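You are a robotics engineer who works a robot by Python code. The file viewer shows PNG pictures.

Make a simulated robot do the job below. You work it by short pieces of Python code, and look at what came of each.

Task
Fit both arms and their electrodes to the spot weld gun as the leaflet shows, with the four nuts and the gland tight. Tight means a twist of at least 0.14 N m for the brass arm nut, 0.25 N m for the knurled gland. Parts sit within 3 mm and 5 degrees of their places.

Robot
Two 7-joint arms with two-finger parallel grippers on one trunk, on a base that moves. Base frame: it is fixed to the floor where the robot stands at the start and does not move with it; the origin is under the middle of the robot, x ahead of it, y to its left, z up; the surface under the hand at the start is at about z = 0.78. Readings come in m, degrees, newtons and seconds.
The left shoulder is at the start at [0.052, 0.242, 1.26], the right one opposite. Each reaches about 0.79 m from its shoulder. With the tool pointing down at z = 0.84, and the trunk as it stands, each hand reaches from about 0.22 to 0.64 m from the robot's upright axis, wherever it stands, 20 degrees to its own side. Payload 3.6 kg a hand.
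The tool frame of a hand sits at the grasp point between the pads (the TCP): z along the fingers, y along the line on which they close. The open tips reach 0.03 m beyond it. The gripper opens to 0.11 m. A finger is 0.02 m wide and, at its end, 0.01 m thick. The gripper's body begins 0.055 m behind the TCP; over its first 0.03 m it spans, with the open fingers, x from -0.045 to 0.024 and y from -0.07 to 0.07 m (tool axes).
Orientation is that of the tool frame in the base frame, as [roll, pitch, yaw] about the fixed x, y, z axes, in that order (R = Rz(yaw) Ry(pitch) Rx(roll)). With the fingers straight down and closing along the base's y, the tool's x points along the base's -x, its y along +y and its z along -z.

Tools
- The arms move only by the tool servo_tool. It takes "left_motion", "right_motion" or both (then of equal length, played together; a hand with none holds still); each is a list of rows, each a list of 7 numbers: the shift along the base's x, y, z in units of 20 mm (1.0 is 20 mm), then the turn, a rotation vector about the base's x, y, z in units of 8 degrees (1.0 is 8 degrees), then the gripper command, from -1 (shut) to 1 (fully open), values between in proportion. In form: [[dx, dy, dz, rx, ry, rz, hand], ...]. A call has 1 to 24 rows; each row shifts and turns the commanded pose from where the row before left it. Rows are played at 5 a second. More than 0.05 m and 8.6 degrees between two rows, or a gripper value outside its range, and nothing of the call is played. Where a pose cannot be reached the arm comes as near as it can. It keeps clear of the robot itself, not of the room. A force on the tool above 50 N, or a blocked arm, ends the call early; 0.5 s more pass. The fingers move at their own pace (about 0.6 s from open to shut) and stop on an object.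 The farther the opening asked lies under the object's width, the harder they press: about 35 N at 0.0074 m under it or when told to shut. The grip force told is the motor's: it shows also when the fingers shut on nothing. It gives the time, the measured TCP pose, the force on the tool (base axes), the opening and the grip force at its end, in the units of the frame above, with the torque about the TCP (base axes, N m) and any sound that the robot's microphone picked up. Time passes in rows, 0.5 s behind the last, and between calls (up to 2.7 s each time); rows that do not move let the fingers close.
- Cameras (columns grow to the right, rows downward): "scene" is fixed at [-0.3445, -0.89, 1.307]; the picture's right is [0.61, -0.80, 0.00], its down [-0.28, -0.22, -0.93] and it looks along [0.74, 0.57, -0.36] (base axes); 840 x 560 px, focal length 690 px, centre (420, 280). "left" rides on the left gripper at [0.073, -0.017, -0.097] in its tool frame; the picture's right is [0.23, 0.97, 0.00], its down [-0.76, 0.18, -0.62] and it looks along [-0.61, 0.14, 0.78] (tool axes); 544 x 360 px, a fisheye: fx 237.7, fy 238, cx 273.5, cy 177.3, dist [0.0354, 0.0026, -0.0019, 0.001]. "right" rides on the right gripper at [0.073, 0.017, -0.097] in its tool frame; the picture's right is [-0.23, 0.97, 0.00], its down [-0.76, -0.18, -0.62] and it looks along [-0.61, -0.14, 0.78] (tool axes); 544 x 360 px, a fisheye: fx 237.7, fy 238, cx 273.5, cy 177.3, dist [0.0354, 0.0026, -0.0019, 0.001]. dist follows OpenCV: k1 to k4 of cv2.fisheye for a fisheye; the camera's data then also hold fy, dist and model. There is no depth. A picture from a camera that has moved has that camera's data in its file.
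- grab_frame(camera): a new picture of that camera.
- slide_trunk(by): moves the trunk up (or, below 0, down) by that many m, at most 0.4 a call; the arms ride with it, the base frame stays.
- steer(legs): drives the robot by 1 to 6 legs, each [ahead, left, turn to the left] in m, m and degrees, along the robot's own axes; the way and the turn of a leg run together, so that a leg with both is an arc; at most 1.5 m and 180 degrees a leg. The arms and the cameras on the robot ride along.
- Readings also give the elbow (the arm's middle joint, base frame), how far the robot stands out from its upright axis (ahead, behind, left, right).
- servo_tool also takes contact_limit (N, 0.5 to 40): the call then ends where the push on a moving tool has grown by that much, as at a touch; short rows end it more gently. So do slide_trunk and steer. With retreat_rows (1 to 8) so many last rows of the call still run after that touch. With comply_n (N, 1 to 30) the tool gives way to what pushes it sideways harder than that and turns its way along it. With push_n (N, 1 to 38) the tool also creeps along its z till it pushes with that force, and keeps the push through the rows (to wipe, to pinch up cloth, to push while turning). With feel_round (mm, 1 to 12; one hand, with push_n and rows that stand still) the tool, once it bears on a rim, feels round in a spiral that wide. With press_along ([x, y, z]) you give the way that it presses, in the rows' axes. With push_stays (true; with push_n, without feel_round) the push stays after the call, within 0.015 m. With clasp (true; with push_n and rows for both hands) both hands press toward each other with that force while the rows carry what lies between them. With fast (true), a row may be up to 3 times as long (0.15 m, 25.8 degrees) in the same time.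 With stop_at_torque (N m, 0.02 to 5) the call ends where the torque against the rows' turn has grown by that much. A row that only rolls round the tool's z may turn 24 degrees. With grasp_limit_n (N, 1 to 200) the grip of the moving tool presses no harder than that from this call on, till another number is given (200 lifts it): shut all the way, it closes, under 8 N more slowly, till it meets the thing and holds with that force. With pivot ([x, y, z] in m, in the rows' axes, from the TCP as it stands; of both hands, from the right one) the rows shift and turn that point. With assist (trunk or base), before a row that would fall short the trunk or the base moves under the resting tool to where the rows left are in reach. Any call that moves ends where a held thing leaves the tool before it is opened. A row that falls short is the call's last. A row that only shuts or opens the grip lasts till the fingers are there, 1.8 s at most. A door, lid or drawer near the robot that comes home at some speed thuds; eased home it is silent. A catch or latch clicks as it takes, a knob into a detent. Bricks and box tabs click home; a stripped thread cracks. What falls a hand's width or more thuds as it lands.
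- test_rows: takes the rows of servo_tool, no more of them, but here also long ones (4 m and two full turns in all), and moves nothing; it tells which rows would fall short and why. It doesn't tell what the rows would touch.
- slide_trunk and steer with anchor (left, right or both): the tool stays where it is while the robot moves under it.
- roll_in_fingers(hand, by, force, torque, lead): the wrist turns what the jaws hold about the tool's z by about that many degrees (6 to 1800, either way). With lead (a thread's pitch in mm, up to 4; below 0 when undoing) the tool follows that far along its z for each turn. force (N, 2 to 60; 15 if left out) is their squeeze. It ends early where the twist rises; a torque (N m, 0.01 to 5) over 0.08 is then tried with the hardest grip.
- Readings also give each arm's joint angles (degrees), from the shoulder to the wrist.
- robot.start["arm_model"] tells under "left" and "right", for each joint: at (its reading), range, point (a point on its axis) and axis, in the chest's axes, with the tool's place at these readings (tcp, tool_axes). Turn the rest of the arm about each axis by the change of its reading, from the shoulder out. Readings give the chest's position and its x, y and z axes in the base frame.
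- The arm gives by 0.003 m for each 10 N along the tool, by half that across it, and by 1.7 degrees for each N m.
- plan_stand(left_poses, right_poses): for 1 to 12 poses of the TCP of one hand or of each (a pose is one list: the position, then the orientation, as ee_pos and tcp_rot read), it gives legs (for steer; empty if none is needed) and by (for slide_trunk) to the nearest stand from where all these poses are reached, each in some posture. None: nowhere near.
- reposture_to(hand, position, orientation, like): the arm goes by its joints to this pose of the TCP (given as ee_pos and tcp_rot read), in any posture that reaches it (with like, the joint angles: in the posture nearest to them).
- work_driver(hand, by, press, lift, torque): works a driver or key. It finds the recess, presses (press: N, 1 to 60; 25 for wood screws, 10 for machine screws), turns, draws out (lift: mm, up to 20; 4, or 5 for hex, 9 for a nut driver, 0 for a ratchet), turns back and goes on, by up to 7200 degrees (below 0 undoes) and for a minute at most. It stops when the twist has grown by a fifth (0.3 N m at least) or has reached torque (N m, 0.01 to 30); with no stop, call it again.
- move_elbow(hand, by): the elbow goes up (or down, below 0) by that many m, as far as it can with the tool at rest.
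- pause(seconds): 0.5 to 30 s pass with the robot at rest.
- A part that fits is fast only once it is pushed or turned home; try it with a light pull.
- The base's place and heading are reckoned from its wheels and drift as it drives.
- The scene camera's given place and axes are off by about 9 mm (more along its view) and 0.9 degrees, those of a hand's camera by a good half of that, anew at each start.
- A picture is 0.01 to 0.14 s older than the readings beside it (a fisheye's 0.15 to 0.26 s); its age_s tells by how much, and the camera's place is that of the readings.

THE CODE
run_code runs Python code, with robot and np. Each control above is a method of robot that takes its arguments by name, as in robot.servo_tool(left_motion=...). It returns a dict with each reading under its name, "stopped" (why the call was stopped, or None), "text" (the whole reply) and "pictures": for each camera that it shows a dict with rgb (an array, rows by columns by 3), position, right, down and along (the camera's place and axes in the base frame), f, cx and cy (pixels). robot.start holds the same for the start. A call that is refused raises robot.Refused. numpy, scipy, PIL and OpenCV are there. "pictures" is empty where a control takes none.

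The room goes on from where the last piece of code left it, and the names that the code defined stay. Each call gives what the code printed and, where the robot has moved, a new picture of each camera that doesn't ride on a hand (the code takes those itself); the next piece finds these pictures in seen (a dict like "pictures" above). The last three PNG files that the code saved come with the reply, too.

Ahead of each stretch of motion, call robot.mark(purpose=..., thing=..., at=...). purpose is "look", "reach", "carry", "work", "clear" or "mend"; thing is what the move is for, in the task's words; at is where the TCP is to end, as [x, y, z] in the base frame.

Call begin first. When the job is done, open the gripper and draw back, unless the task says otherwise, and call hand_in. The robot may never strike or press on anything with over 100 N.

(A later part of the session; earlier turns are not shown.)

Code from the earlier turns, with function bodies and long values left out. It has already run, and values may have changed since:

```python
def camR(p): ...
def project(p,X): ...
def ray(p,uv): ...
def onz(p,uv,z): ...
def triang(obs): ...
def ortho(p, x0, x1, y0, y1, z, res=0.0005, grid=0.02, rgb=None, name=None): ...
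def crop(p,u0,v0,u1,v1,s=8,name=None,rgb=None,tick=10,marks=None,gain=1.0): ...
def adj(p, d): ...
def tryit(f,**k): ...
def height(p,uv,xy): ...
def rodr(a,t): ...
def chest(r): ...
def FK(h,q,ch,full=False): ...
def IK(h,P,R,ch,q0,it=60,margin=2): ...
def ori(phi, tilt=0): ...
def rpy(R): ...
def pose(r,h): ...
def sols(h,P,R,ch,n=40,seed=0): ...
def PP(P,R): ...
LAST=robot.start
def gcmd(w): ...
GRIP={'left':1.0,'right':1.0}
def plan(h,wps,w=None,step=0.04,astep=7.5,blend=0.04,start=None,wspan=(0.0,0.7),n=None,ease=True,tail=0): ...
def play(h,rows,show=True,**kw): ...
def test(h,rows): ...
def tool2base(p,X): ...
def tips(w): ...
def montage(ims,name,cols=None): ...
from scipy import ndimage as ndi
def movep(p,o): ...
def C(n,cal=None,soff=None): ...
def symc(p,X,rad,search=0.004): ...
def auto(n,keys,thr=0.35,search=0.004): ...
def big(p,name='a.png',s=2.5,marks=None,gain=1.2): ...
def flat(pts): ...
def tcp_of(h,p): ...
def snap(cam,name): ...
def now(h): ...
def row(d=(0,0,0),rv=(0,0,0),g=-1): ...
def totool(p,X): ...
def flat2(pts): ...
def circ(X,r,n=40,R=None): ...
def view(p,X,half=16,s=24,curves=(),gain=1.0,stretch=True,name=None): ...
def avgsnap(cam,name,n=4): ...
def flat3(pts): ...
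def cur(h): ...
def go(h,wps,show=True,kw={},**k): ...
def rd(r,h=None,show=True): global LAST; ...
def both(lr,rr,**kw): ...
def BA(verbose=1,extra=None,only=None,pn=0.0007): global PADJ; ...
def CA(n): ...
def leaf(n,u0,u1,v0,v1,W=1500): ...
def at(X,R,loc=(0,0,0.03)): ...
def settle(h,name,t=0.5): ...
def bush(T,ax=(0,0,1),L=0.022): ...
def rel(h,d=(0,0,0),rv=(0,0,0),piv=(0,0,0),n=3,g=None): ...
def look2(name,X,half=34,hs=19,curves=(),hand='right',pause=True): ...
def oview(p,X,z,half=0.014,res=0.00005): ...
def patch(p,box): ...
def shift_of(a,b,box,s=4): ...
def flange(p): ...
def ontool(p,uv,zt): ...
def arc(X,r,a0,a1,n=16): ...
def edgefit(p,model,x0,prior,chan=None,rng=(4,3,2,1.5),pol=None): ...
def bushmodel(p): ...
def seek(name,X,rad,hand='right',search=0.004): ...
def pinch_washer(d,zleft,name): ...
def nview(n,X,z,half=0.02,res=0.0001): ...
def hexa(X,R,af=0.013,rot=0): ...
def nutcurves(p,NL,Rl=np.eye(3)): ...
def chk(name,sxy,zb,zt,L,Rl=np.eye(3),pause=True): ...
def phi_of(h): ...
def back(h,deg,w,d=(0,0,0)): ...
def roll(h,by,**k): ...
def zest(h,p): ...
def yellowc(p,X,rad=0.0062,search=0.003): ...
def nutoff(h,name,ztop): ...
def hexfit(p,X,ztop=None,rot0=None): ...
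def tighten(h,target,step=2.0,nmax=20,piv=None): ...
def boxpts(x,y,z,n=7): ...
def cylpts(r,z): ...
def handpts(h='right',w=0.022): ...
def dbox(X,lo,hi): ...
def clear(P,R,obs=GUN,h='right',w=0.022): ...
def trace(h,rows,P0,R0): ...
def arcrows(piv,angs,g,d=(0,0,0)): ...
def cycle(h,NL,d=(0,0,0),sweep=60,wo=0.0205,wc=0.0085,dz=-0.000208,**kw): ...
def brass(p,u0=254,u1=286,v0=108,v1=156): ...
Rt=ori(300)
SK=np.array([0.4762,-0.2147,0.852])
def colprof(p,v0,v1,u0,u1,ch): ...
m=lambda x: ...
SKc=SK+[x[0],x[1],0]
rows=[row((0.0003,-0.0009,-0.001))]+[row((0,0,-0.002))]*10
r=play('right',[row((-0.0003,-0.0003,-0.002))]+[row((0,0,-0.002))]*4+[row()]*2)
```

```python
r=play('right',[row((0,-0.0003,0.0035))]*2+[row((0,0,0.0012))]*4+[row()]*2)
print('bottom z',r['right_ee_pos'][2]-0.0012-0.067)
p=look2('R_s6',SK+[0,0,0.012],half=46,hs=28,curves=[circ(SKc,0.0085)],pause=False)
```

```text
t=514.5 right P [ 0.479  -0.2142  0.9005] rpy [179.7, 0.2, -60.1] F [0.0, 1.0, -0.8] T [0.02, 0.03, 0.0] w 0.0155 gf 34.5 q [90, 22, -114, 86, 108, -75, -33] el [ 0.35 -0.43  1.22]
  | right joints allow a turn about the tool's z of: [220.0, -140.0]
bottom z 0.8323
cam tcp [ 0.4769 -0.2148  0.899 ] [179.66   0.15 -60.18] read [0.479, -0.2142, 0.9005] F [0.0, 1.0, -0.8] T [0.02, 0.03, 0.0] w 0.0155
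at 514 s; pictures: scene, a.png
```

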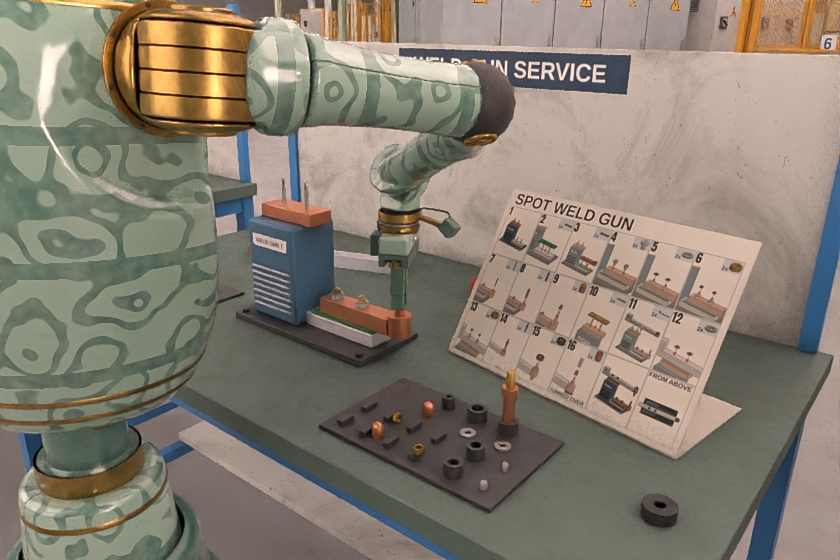

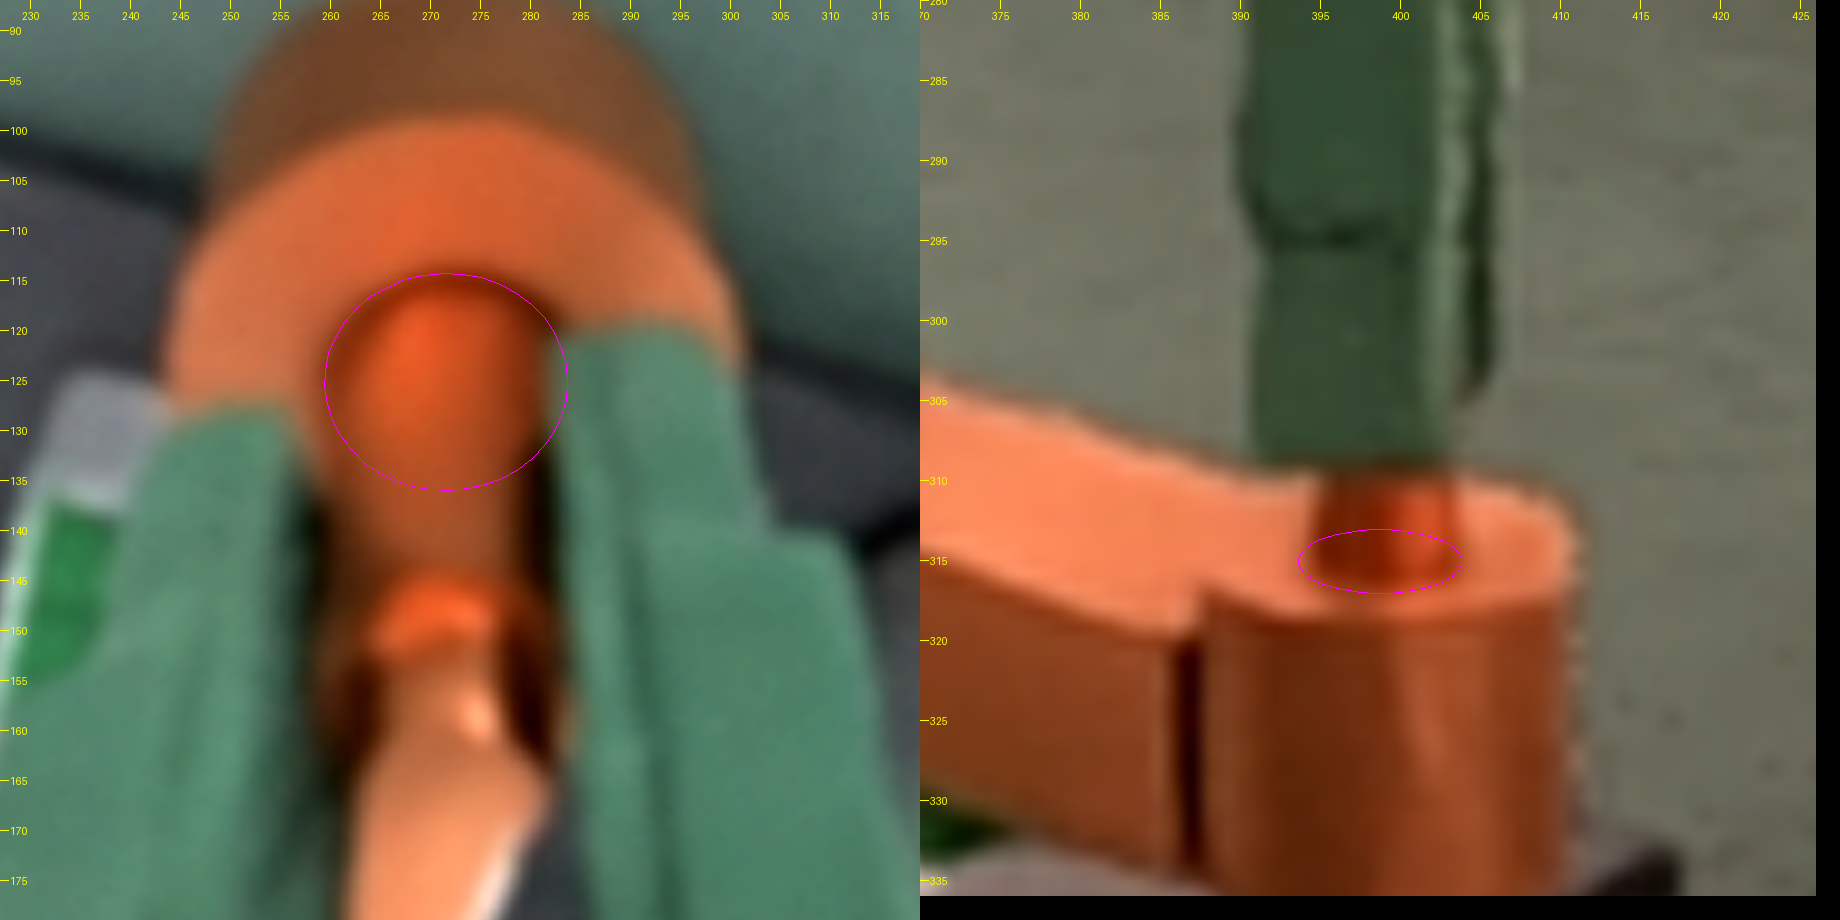

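```python
def rimv(name='tmp'):
    # height of the hand over the socket from the rim in the hand picture, and the shank's shoulder row
    avgsnap('right',name,n=3); p=C(name); a=p['rgb'].astype(float)
    def edge(u0,u1,v0,v1,ch):
        pr=ndi.gaussian_filter1d(a[v0:v1,u0:u1].mean(1)@np.array(ch,float),0.7); g=np.gradient(pr); k=np.argmax(g[1:-1])+1
        return v0+k+0.5*(g[k-1]-g[k+1])/(g[k-1]-2*g[k]+g[k+1])
    return round(edge(268,277,85,108,[1,0,0]),2),round(edge(268,275,138,152,[1,0,0]),2)
def logstep(dz,h='right',d=(0,0),**kw):
    r=play(h,[row((d[0],d[1],dz),g=GRIP[h])],show=False,**kw)
    print('dz %.1f'%(dz*1000),'z',r[h+'_ee_pos'][2],'F',r[h+'_force'],[l for l in r['text'].split('\n') if 'sound' in l or 'stopped' in l],end=' '); return r
print(rimv())
robot.mark(purpose='work',thing='copper shank',at=[0.4775,-0.2142,0.896])
rows=[row((-0.0005,-0.0002,0.006)),row((0,0,0.010)),row((0,0,0.005)),row(),row((0,0,-0.005))]+[row((0,0,-0.004))]*3+[row((0,0,-0.002))]*7
r=play('right',rows,contact_limit=6); print(rimv())
for i in range(4):
    r=logstep(-0.0018); print(rimv())
    if r['right_force'][2]>17: break
```

```text
(np.float64(99.02), np.float64(145.7))
t=518.1 right P [ 0.4771 -0.2135  0.8966] rpy [179.7, 0.1, -60.1] F [-0.3, -0.4, 2.1] T [0.01, 0.04, 0.0] w 0.0155 gf 34.9 q [89, 22, -114, 86, 107, -75, -33] el [ 0.35 -0.44  1.22]
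  | right joints allow a turn about the tool's z of: [220.0, -140.0]
  | stopped in row 14 (right hand): the force on the tool changed by as much as was asked; the commanded pose now lies on the row's line, as far along as the tool got
(np.float64(100.88), np.float64(145.81))
dz -1.8 z 0.8966 F [0.3, -0.6, 3.1] [] (np.float64(101.03), np.float64(145.94))
dz -1.8 z 0.8966 F [-0.3, -0.4, 7.2] [] (np.float64(100.55), np.float64(145.93))
dz -1.8 z 0.8966 F [0.9, -2.0, 10.9] [] (np.float64(100.77), np.float64(146.16))
dz -1.8 z 0.8966 F [-0.3, -2.9, 15.3] [] (np.float64(100.94), np.float64(146.04))
at 520 s; pictures: scene
```

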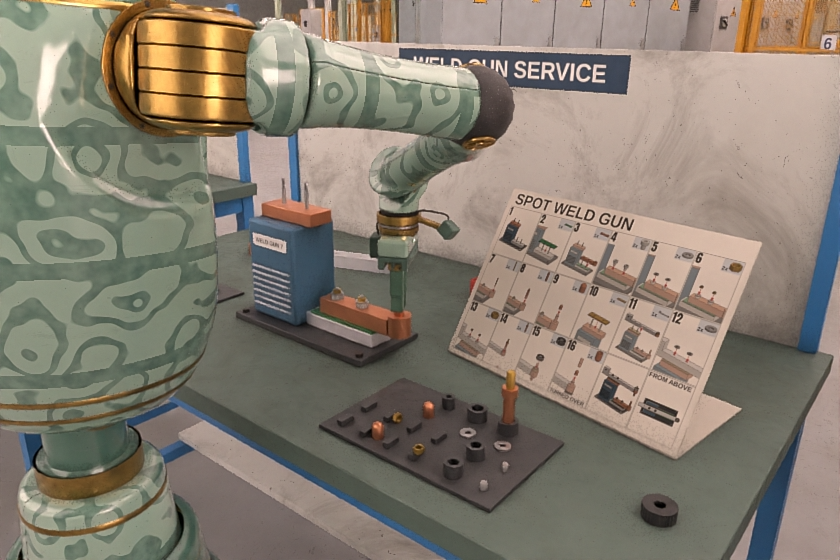

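```python
print(LAST['time_s'],LAST['right_ee_pos'],LAST['right_force'],now('right')[0].round(4))
r=logstep(-0.0018); print(rimv())
r=play('right',[row((0,0,0.004))]*2,show=False); print('eased',r['right_ee_pos'],r['right_force'],rimv())
for i in range(5):
    r=logstep(0.001); print(rimv())
    if r['right_force'][2]<-3 or r['right_ee_pos'][2]>0.8978: break
```

```text
519.5 [0.4769, -0.2132, 0.8966] [-0.3, -2.9, 15.3] [ 0.4768 -0.2139  0.8949]
dz -1.8 z 0.8966 F [-0.5, -3.0, 17.8] [] (np.float64(100.81), np.float64(146.0))
eased [0.4768, -0.2132, 0.8966] [0.3, -0.5, 1.7] (np.float64(100.89), np.float64(146.05))
dz 1.0 z 0.8981 F [0.5, 0.8, -1.4] [] (np.float64(100.9), np.float64(145.69))
at 521 s; pictures: scene
```

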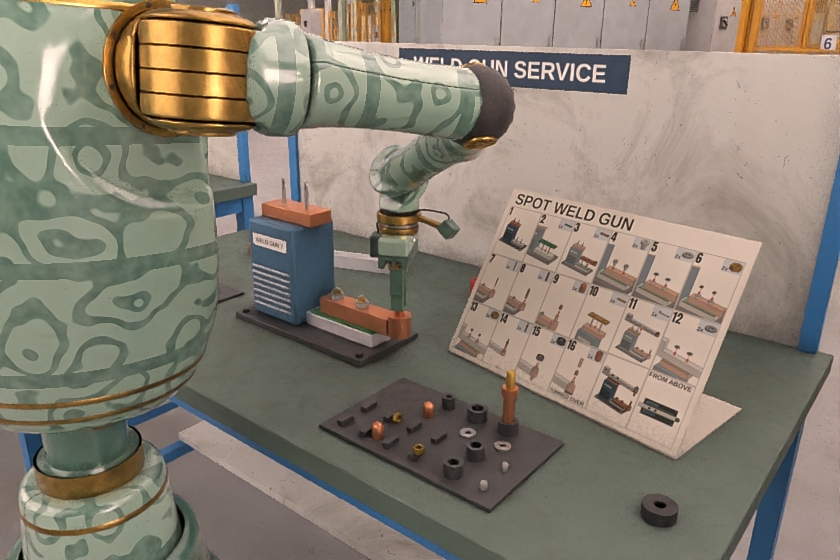

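```python
for i in range(3):
    r=logstep(0.001); v=rimv(); print(v)
    if r['right_force'][2]<-3.2 or v[0]<100.0: break
```

```text
dz 1.0 z 0.8986 F [-0.3, -0.6, -1.3] [] (np.float64(99.26), np.float64(145.84))
at 522 s; pictures: scene
```

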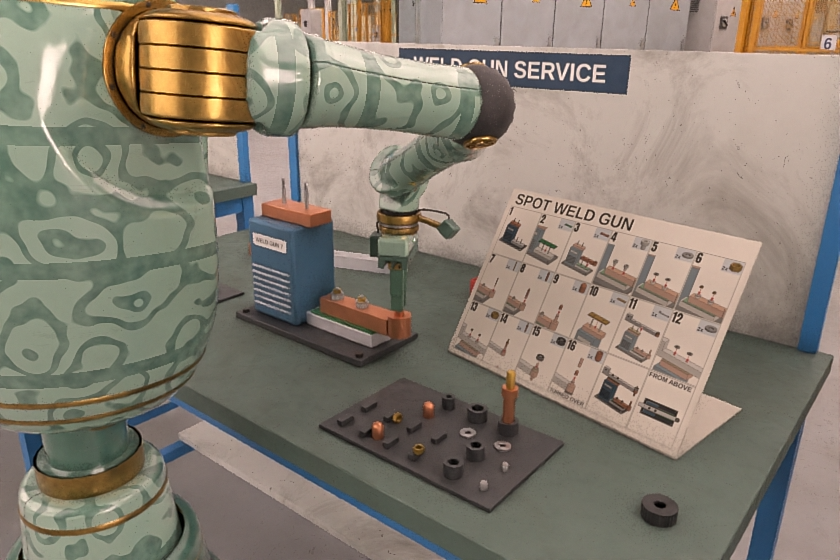

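```python
r=play('right',[row((0,-0.0002,-0.0015))]*3,contact_limit=4); print(rimv())
CP1=np.array([0.349,-0.379,0.806])
P0,R0=cur('right')
robot.mark(purpose='clear',thing='copper shank',at=(P0+[0,0,0.045]).tolist())
GRIP['right']=gcmd(0.027)
Pc=np.array([CP1[0],CP1[1],0.850])
rows=[row(g=gcmd(0.027))]*2+plan('right',[(P0+[0,0,0.065],Rt),(Pc+[0.008,0.012,0.06],Rt),(Pc,Rt)],start=(P0,R0),blend=0.025,step=0.035)
robot.mark(purpose='reach',thing='first electrode cap',at=[CP1[0],CP1[1],0.817])
r=play('right',rows)
p=look2('R_c0',CP1-[0,0,0.008],half=40,hs=22,curves=[circ(CP1,0.003),circ(CP1-[0,0,0.007],0.008),circ(CP1-[0,0,0.0215],0.008)])
view(C('S8'),SK+[0,0,0.02],half=26,s=24,name='b.png',curves=[circ(np.r_[SKc[:2],0.8965],0.005),circ(np.r_[SKc[:2],0.8865],0.008)])
```

```text
t=522.9 right P [ 0.477  -0.2148  0.8958] rpy [179.7, 0.1, -60.1] F [0.3, 1.3, -0.3] T [0.03, -0.02, 0.0] w 0.0155 gf 35.1 q [89, 22, -114, 86, 107, -75, -33] el [ 0.35 -0.44  1.22]
  | right joints allow a turn about the tool's z of: [220.0, -140.0]
  | stopped in row 3 (right hand): the force on the tool changed by as much as was asked; the commanded pose now lies on the row's line, as far along as the tool got
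(np.float64(101.63), np.float64(145.98))
t=526.1 right P [ 0.3501 -0.3753  0.8506] rpy [180.0, 0.0, -60.0] F [-1.2, 0.4, -0.2] T [-0.01, -0.02, 0.02] w 0.0273 gf 0.0 q [84, 55, -122, 115, 82, -67, -32] el [ 0.24 -0.59  1.21]
  | right joints allow a turn about the tool's z of: [200.0, -140.0]
cam tcp [ 0.3482 -0.3755  0.8495] [-179.92   -0.01  -60.2 ] read [0.3496, -0.3751, 0.85] F [0.1, -0.9, -0.5] T [0.0, -0.02, 0.02] w 0.0273
at 527 s; pictures: scene, a.png, b.png
```

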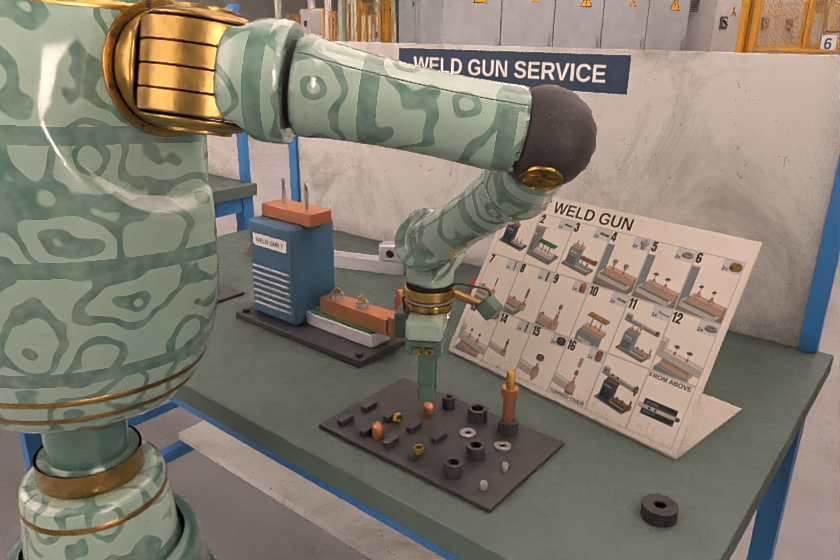

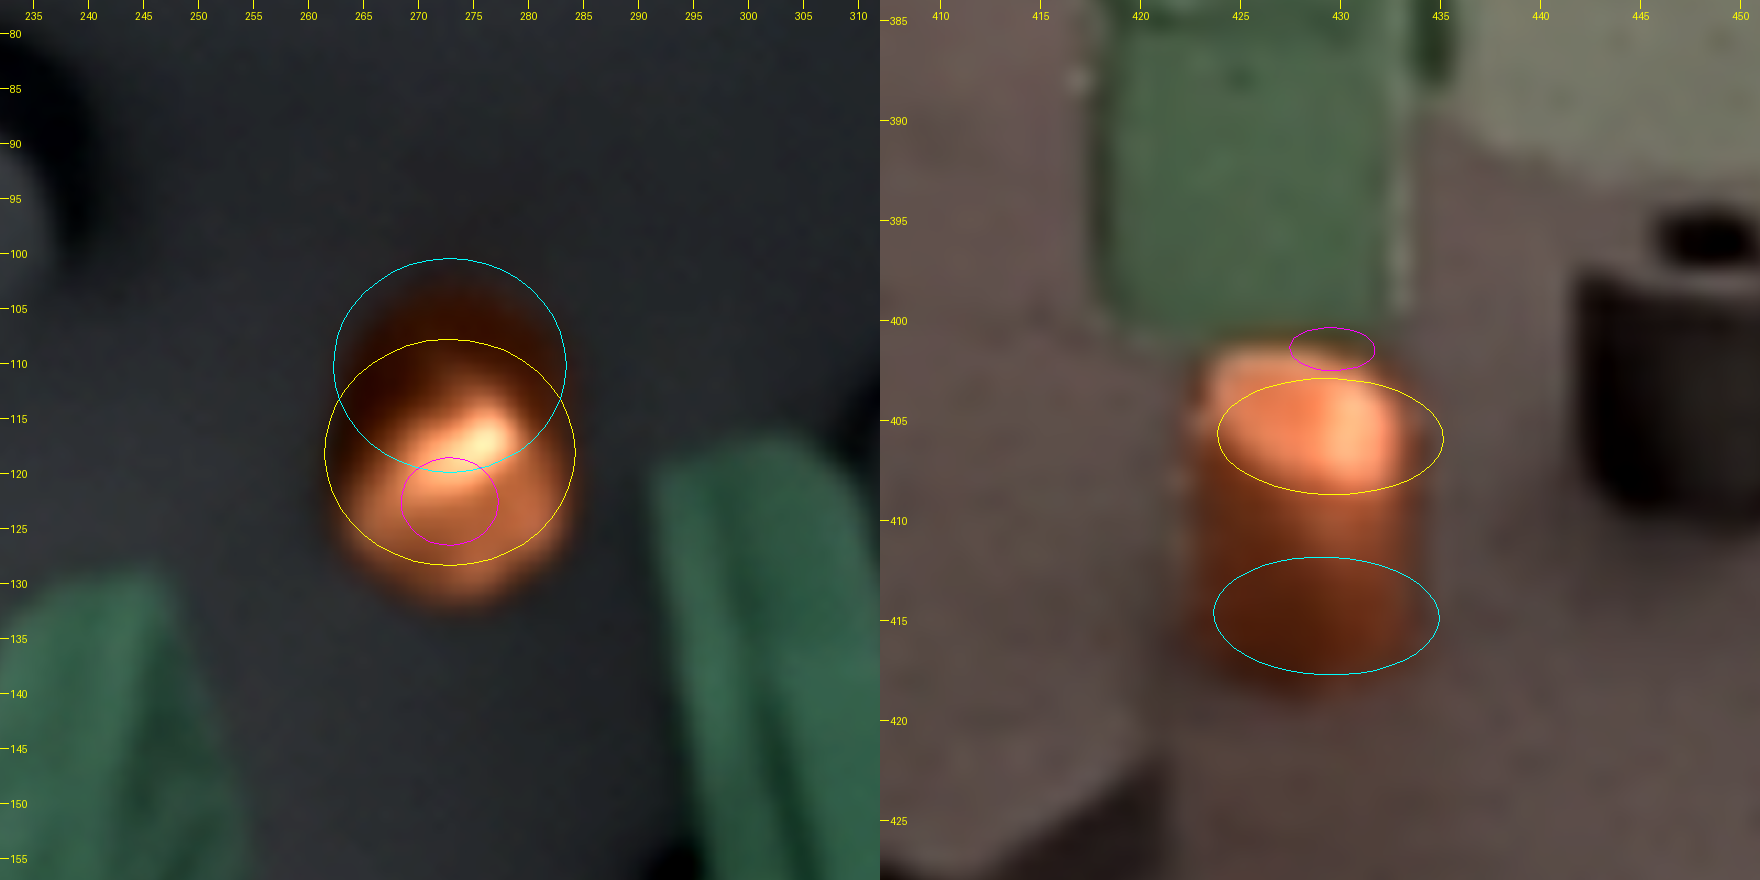

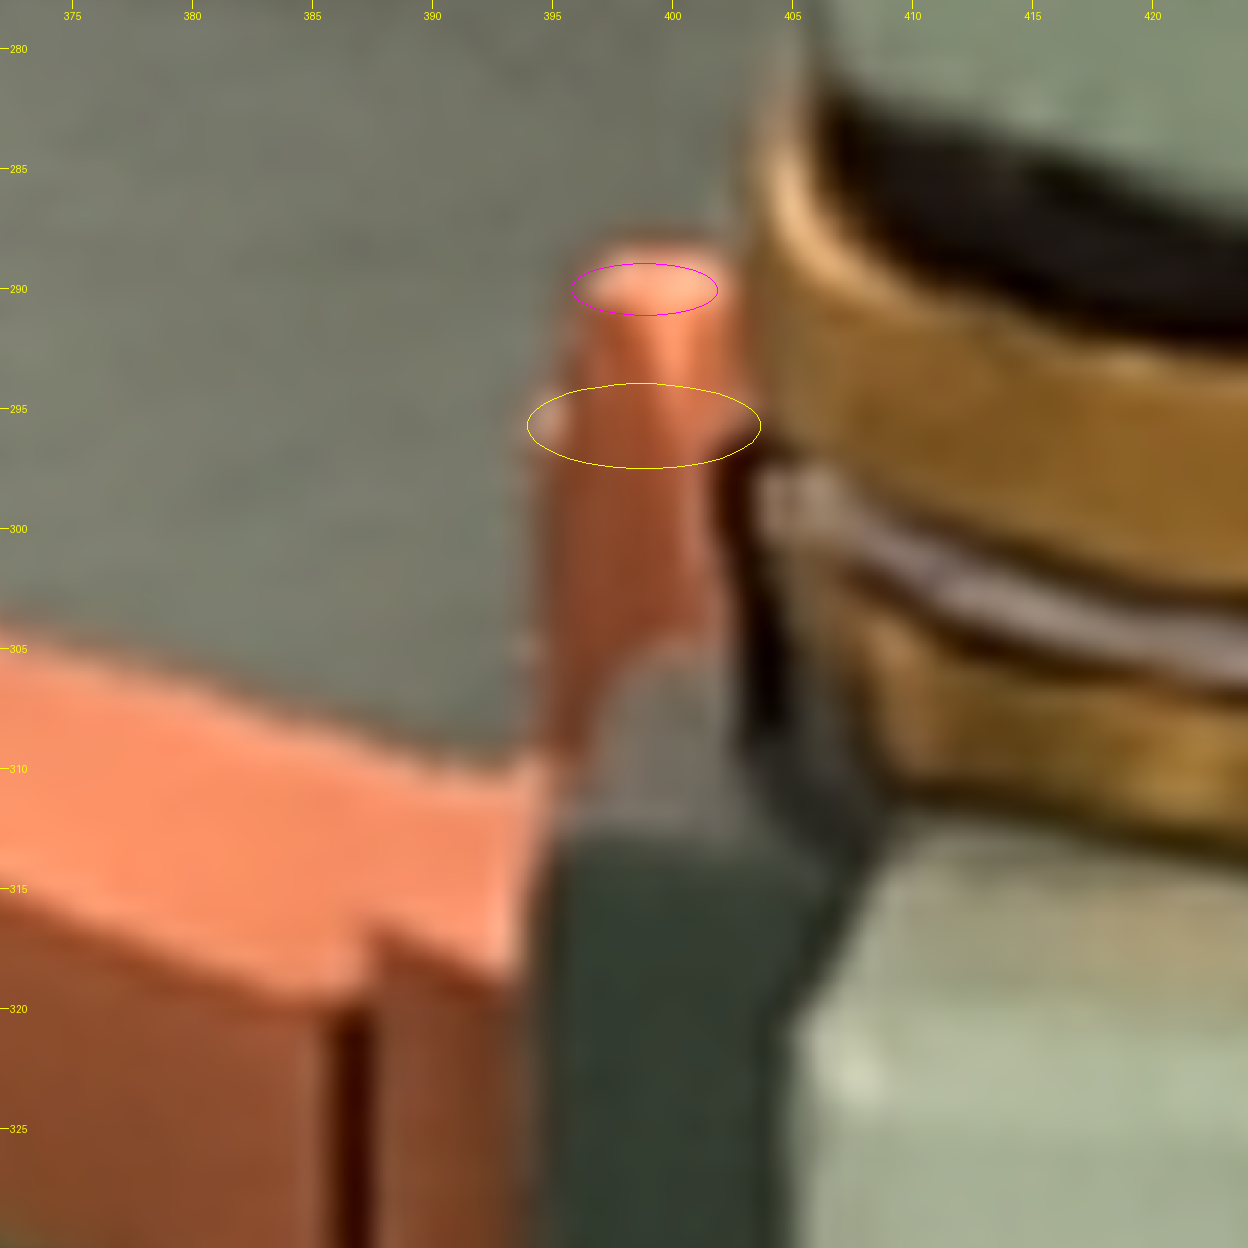

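```python
P0,R0=cur('right')
Pg=P0+np.array([0.0001,-0.0018,0]); Pg[2]=0.8175
rows=plan('right',[(Pg,Rt)],start=(P0,R0),step=0.012,w=0.025)
r=play('right',rows+[row(g=gcmd(0.025))]+[row(g=-1)]*3)
CP1=np.array([0.3483,-0.3773,0.806])
p=look2('R_c1',CP1-[0,0,0.008],half=40,hs=22,curves=[circ(CP1,0.003),circ(CP1-[0,0,0.007],0.008),circ(CP1-[0,0,0.0215],0.008)],pause=False)
m=lambda x:[arc(CP1*[1,1,0]+[x[0],x[1],0.7845],0.008,287-70,287+70)]
x,e=edgefit(p,m,[0,0.],[0.003,0.003]); print(x,e,totool(p,m(x)[0].mean(0)*[0,0,1]+np.r_[CP1[:2]+x,0]))
```

```text
t=528.9 right P [ 0.3499 -0.3797  0.8167] rpy [-180.0, 0.2, -59.7] F [-0.8, 0.0, 1.0] T [-0.05, -0.04, 0.0] w 0.015 gf 35.0 q [79, 53, -122, 110, 78, -63, -34] el [ 0.24 -0.58  1.19]
  | right joints allow a turn about the tool's z of: [210.0, -140.0]
cam tcp [ 0.3482 -0.3801  0.8159] [179.92  -0.06 -59.69] read [0.3499, -0.3797, 0.8167] F [-0.8, 0.0, 1.0] T [-0.05, -0.04, 0.0] w 0.015
[-0.00050999 -0.00091651] 0.6 [-0.00188625 -0.00068867  0.03139956]
at 529 s; pictures: scene, a.png
```

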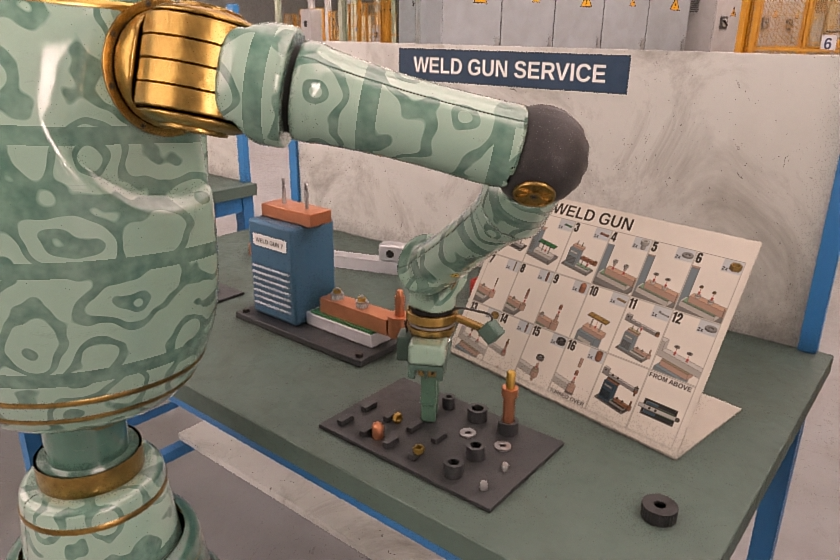

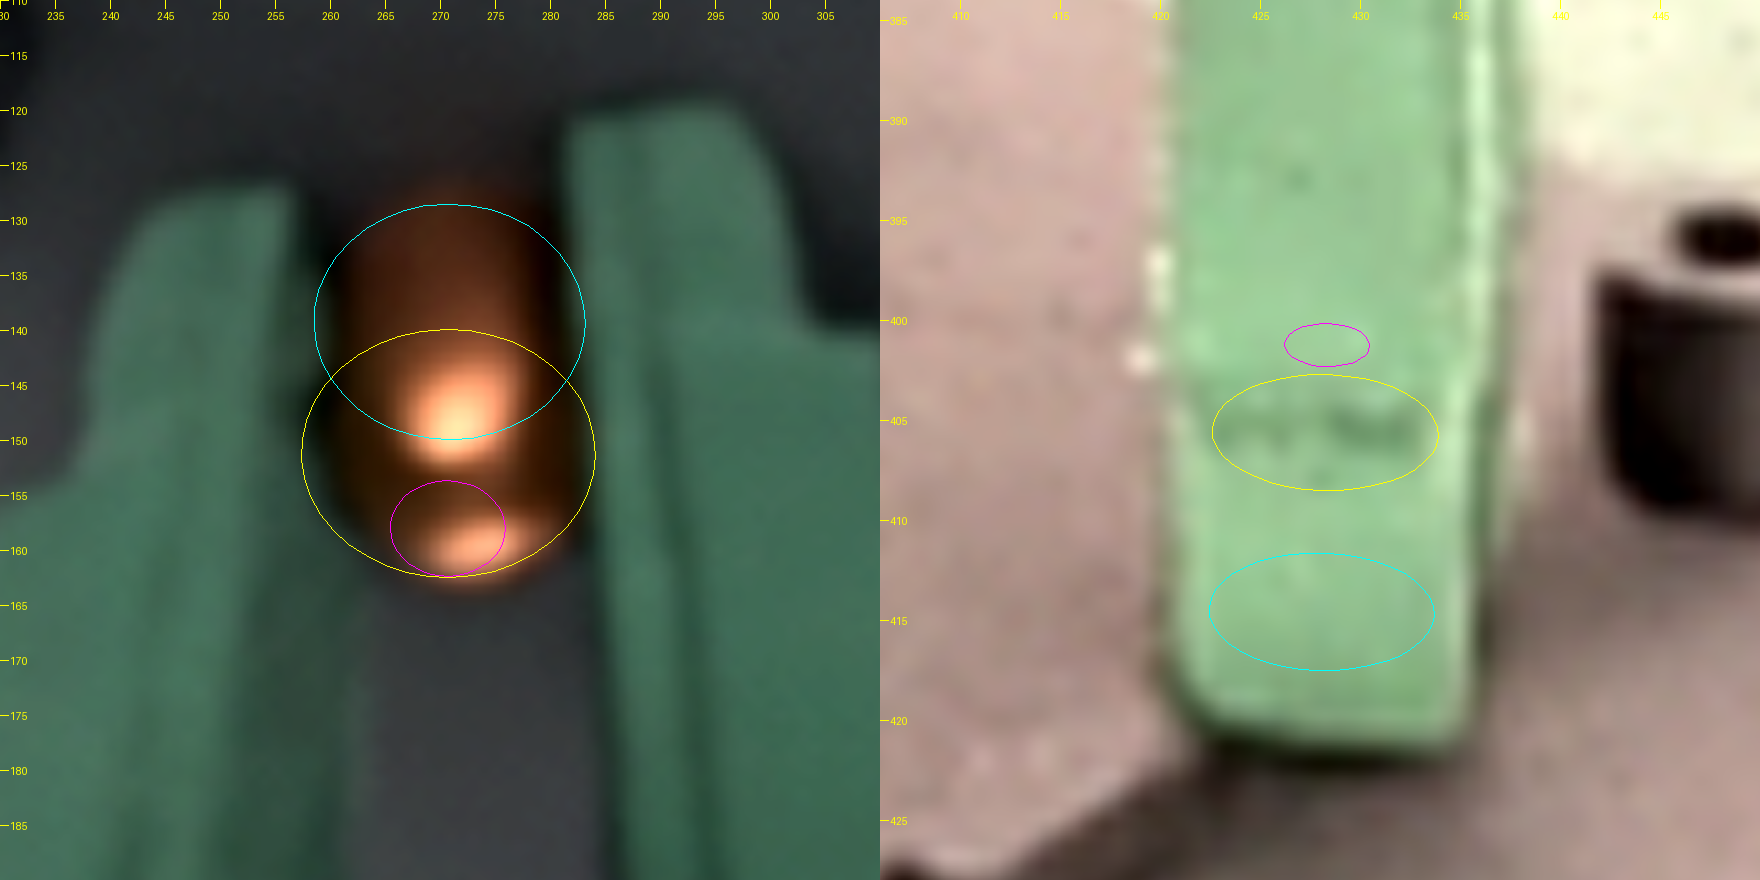

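```python
CL=np.array([-0.0017,-0.0003,0.0314])
P0,R0=cur('right')
Pk=at([0.4772,-0.2145,0.904],Rt,CL)
robot.mark(purpose='carry',thing='first electrode cap',at=(Pk-[0,0,0.017]).tolist())
rows=plan('right',[(P0+[0,0,0.09],Rt),(Pk+[-0.012,-0.016,0.025],Rt),(Pk,Rt)],start=(P0,R0),blend=0.04,step=0.035)
r=play('right',rows)
p=settle('right','R_c2'); B=tool2base(p,CL)
m=lambda x:[arc(SK+[x[0],x[1],0],x[2],-200,40)]
x,e=edgefit(p,m,[0.001,0.0,0.0198],[0.003,0.003,0.0002]); SKc=SK+[x[0],x[1],0]; print(x.round(4),e,SKc,'B',B)
p=look2('R_c2',SK+[0,0,0.04],half=40,hs=22,curves=m(x)+[circ(SKc,0.0085),circ(B,0.008),circ(np.r_[SKc[:2],0.897],0.005),circ(np.r_[SKc[:2],0.887],0.008)],pause=False)
```

```text
t=531.7 right P [ 0.4765 -0.2159  0.9368] rpy [-179.8, 0.2, -60.2] F [-0.3, 0.2, 0.5] T [0.0, 0.01, 0.02] w 0.015 gf 34.8 q [93, 24, -112, 91, 110, -79, -30] el [ 0.34 -0.45  1.24]
  | right joints allow a turn about the tool's z of: [220.0, -140.0]
[ 0.0003 -0.0004  0.02  ] 0.25 [ 0.47645898 -0.21514565  0.852     ] B [ 0.47450168 -0.21541844  0.9039938 ]
cam tcp [ 0.475  -0.2171  0.9354] [-179.88    0.04  -60.29] read [0.4764, -0.216, 0.9369] F [0.4, -0.5, 0.5] T [0.01, -0.01, -0.01] w 0.015
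at 532 s; pictures: scene, a.png
```

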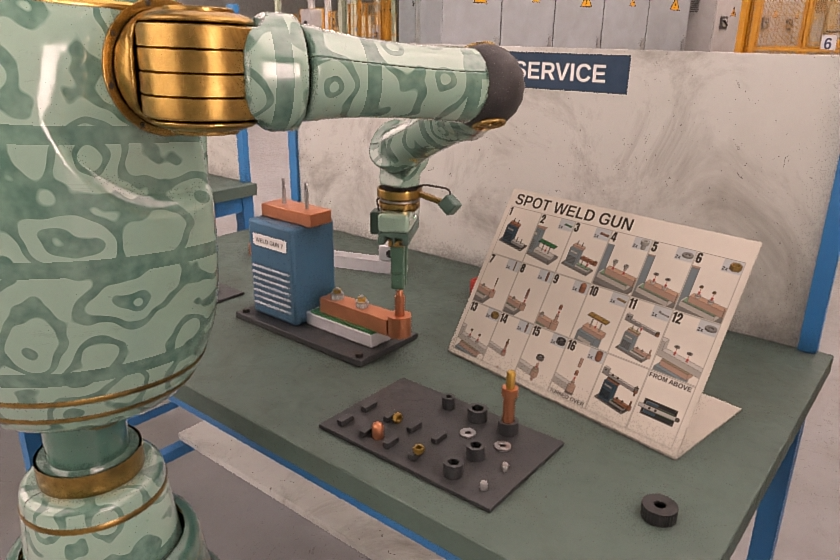

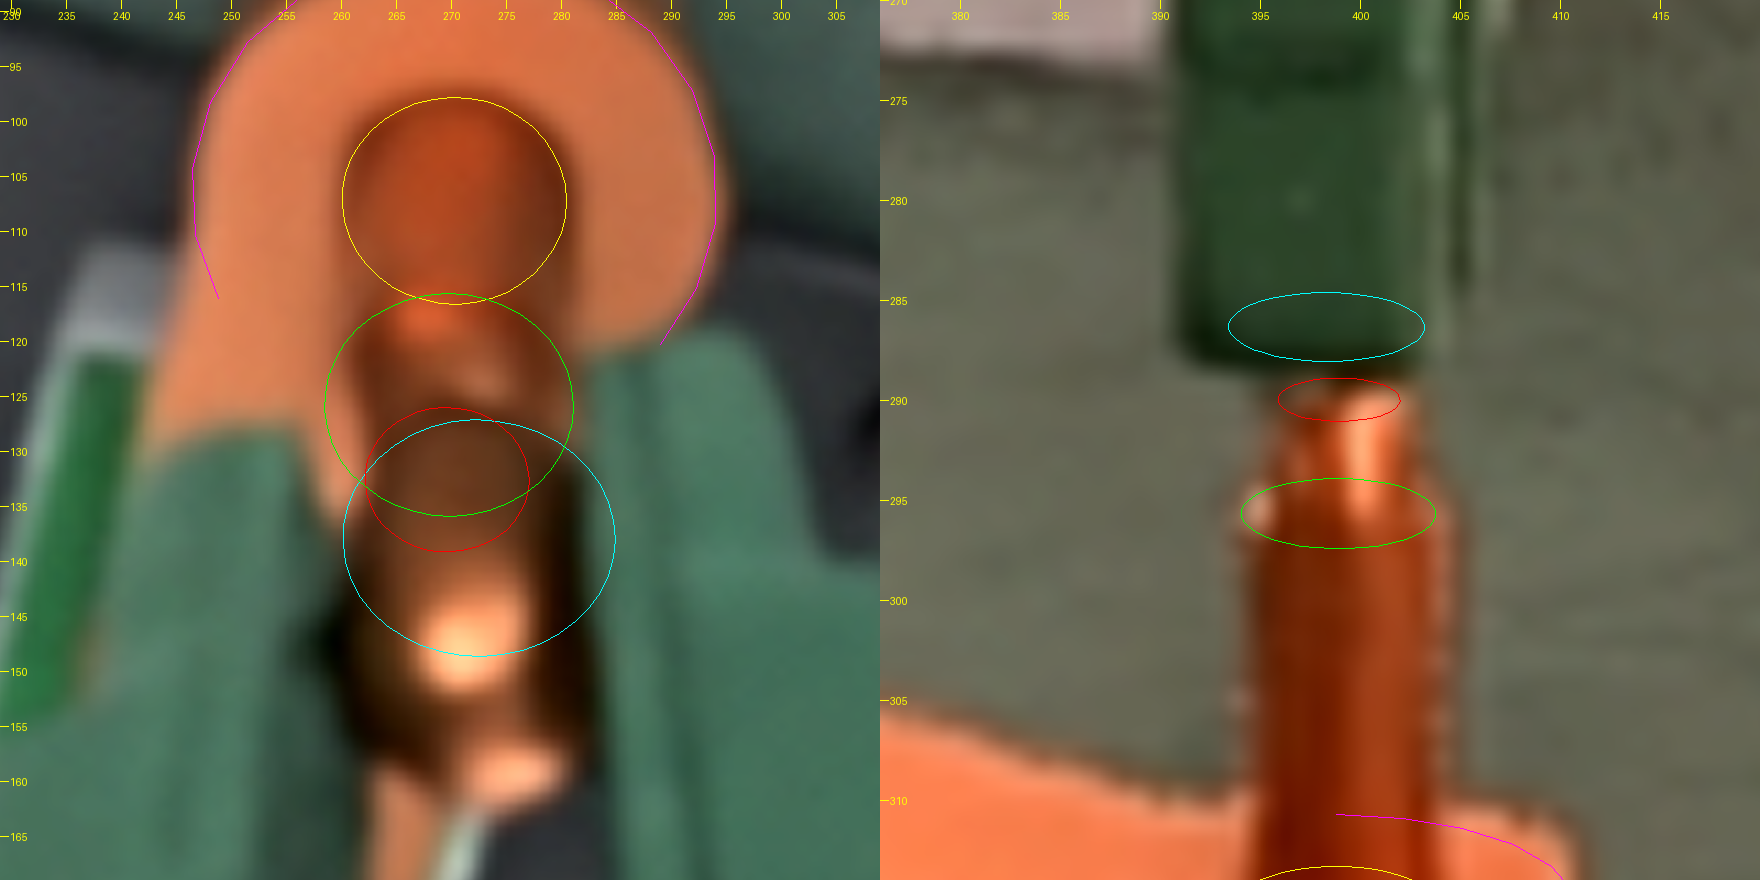

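```python
rows=[row((0.0014,0,-0.001)),row((0.0007,0,-0.003))]+[row((0,0,-0.002))]*10
r=play('right',rows,contact_limit=5)
print('cap bottom z',r['right_ee_pos'][2]-0.0012-0.0314)
p=look2('R_c3',SK+[0,0,0.036],half=40,hs=22,curves=[circ(SKc,0.0085),circ(np.r_[SKc[:2],0.887],0.008)],pause=False)
```

```text
t=534.2 right P [ 0.4797 -0.2166  0.9282] rpy [-179.9, 0.2, -60.2] F [0.8, 0.0, -1.7] T [-0.03, 0.0, -0.01] w 0.015 gf 34.8 q [92, 24, -112, 89, 109, -79, -31] el [ 0.34 -0.45  1.23]
  | right joints allow a turn about the tool's z of: [220.0, -140.0]
  | stopped in row 8 (right hand): the force on the tool changed by as much as was asked; the commanded pose now lies on the row's line, as far along as the tool got
cap bottom z 0.8956000000000001
cam tcp [ 0.4791 -0.2176  0.9275] [-179.9    -0.08  -60.27] read [0.4797, -0.2166, 0.9282] F [0.8, 0.0, -1.7] T [-0.03, 0.0, -0.01] w 0.015
at 534 s; pictures: scene, a.png
```

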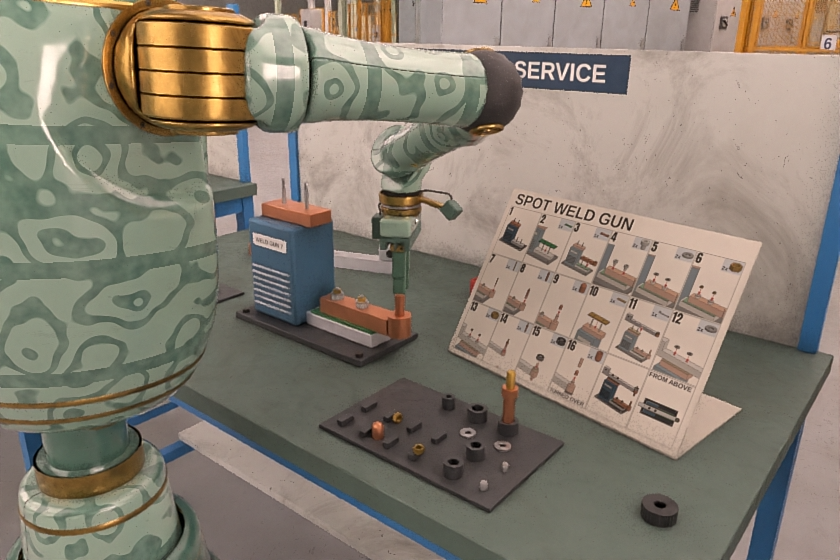

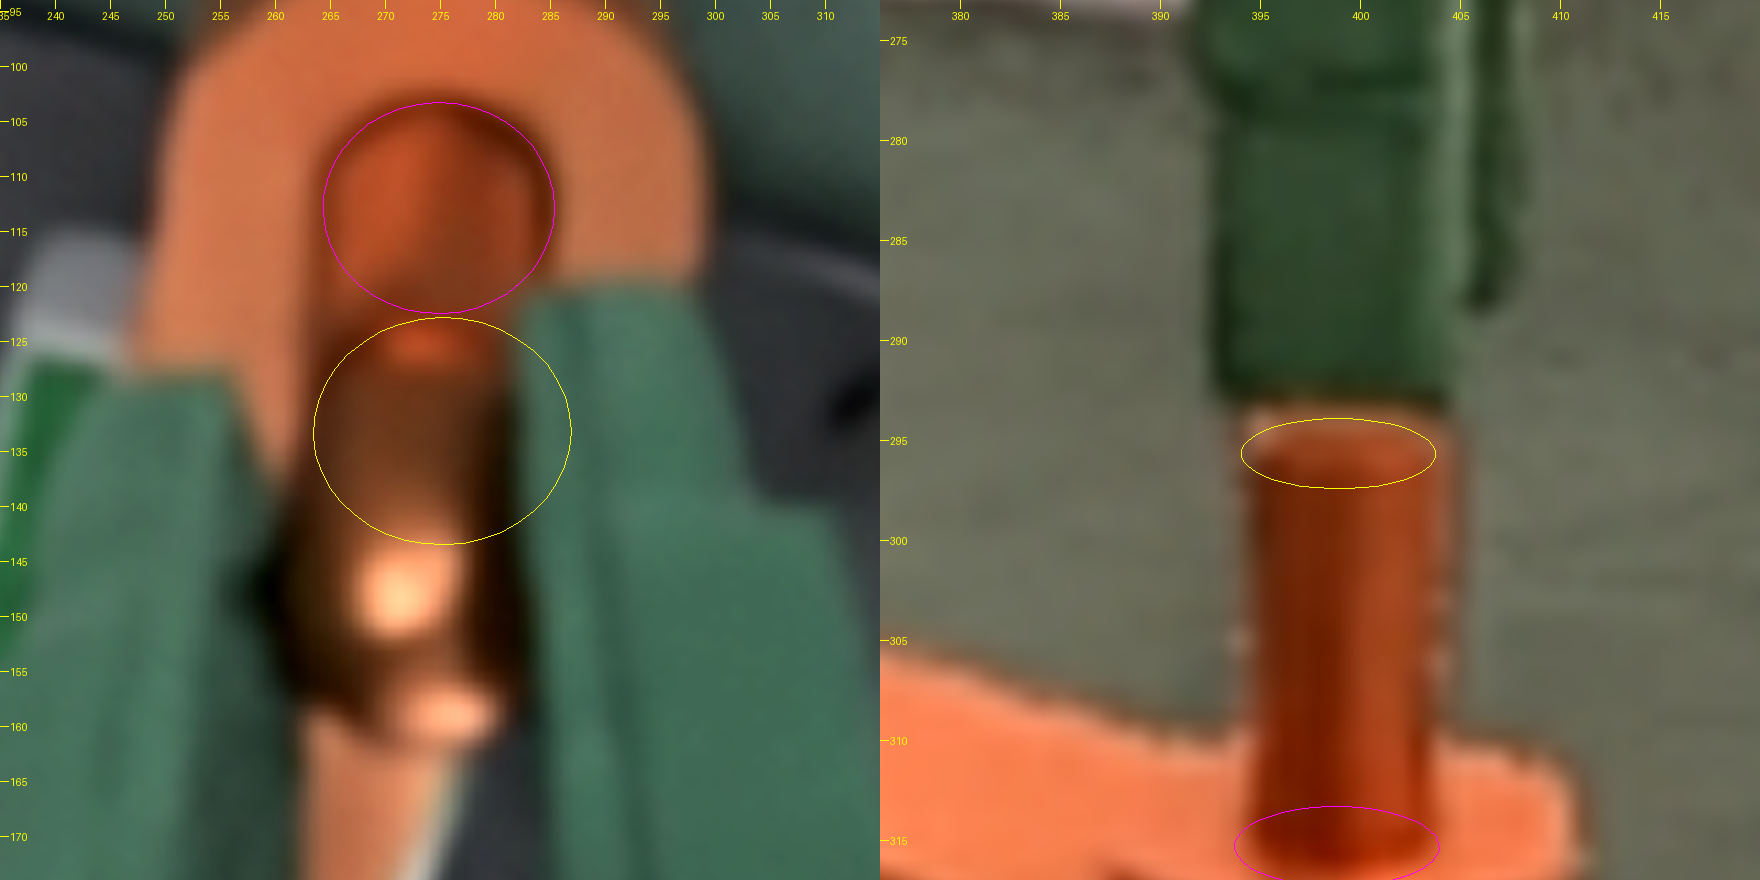

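```python
x,e=edgefit(p,m,[0.001,0.0,0.0198],[0.003,0.003,0.0002]); SKc=SK+[x[0],x[1],0]; B=tool2base(p,CL); d=SKc-B; print(x.round(4),e,d.round(4))
rows=[row((d[0]*0.6,d[1]*0.6,0)),row((d[0]*0.2,d[1]*0.2,-0.001))]+[row((0,0,-0.0015))]*9
r=play('right',rows,contact_limit=6)
print('cap bottom z',r['right_ee_pos'][2]-0.0012-0.0314)
p=look2('R_c4',SK+[0,0,0.036],half=40,hs=22,curves=[circ(SKc,0.0085),circ(np.r_[SKc[:2],0.887],0.008)],pause=False)
```

```text
[ 0.0008 -0.      0.02  ] 0.33 [-0.0016  0.0012 -0.0441]
t=535.6 right P [ 0.4804 -0.2154  0.9283] rpy [-179.9, 0.2, -60.2] F [-1.0, 0.3, -1.1] T [-0.01, -0.03, 0.01] w 0.015 gf 34.5 q [92, 24, -112, 89, 109, -79, -31] el [ 0.35 -0.45  1.23]
  | right joints allow a turn about the tool's z of: [220.0, -140.0]
  | stopped in row 5 (right hand): the force on the tool changed by as much as was asked; the commanded pose now lies on the row's line, as far along as the tool got
cap bottom z 0.8957
cam tcp [ 0.4792 -0.2164  0.9266] [-179.83   -0.01  -60.19] read [0.4804, -0.2154, 0.9283] F [-1.0, 0.3, -1.1] T [-0.01, -0.03, 0.01] w 0.015
at 536 s; pictures: scene, a.png
```

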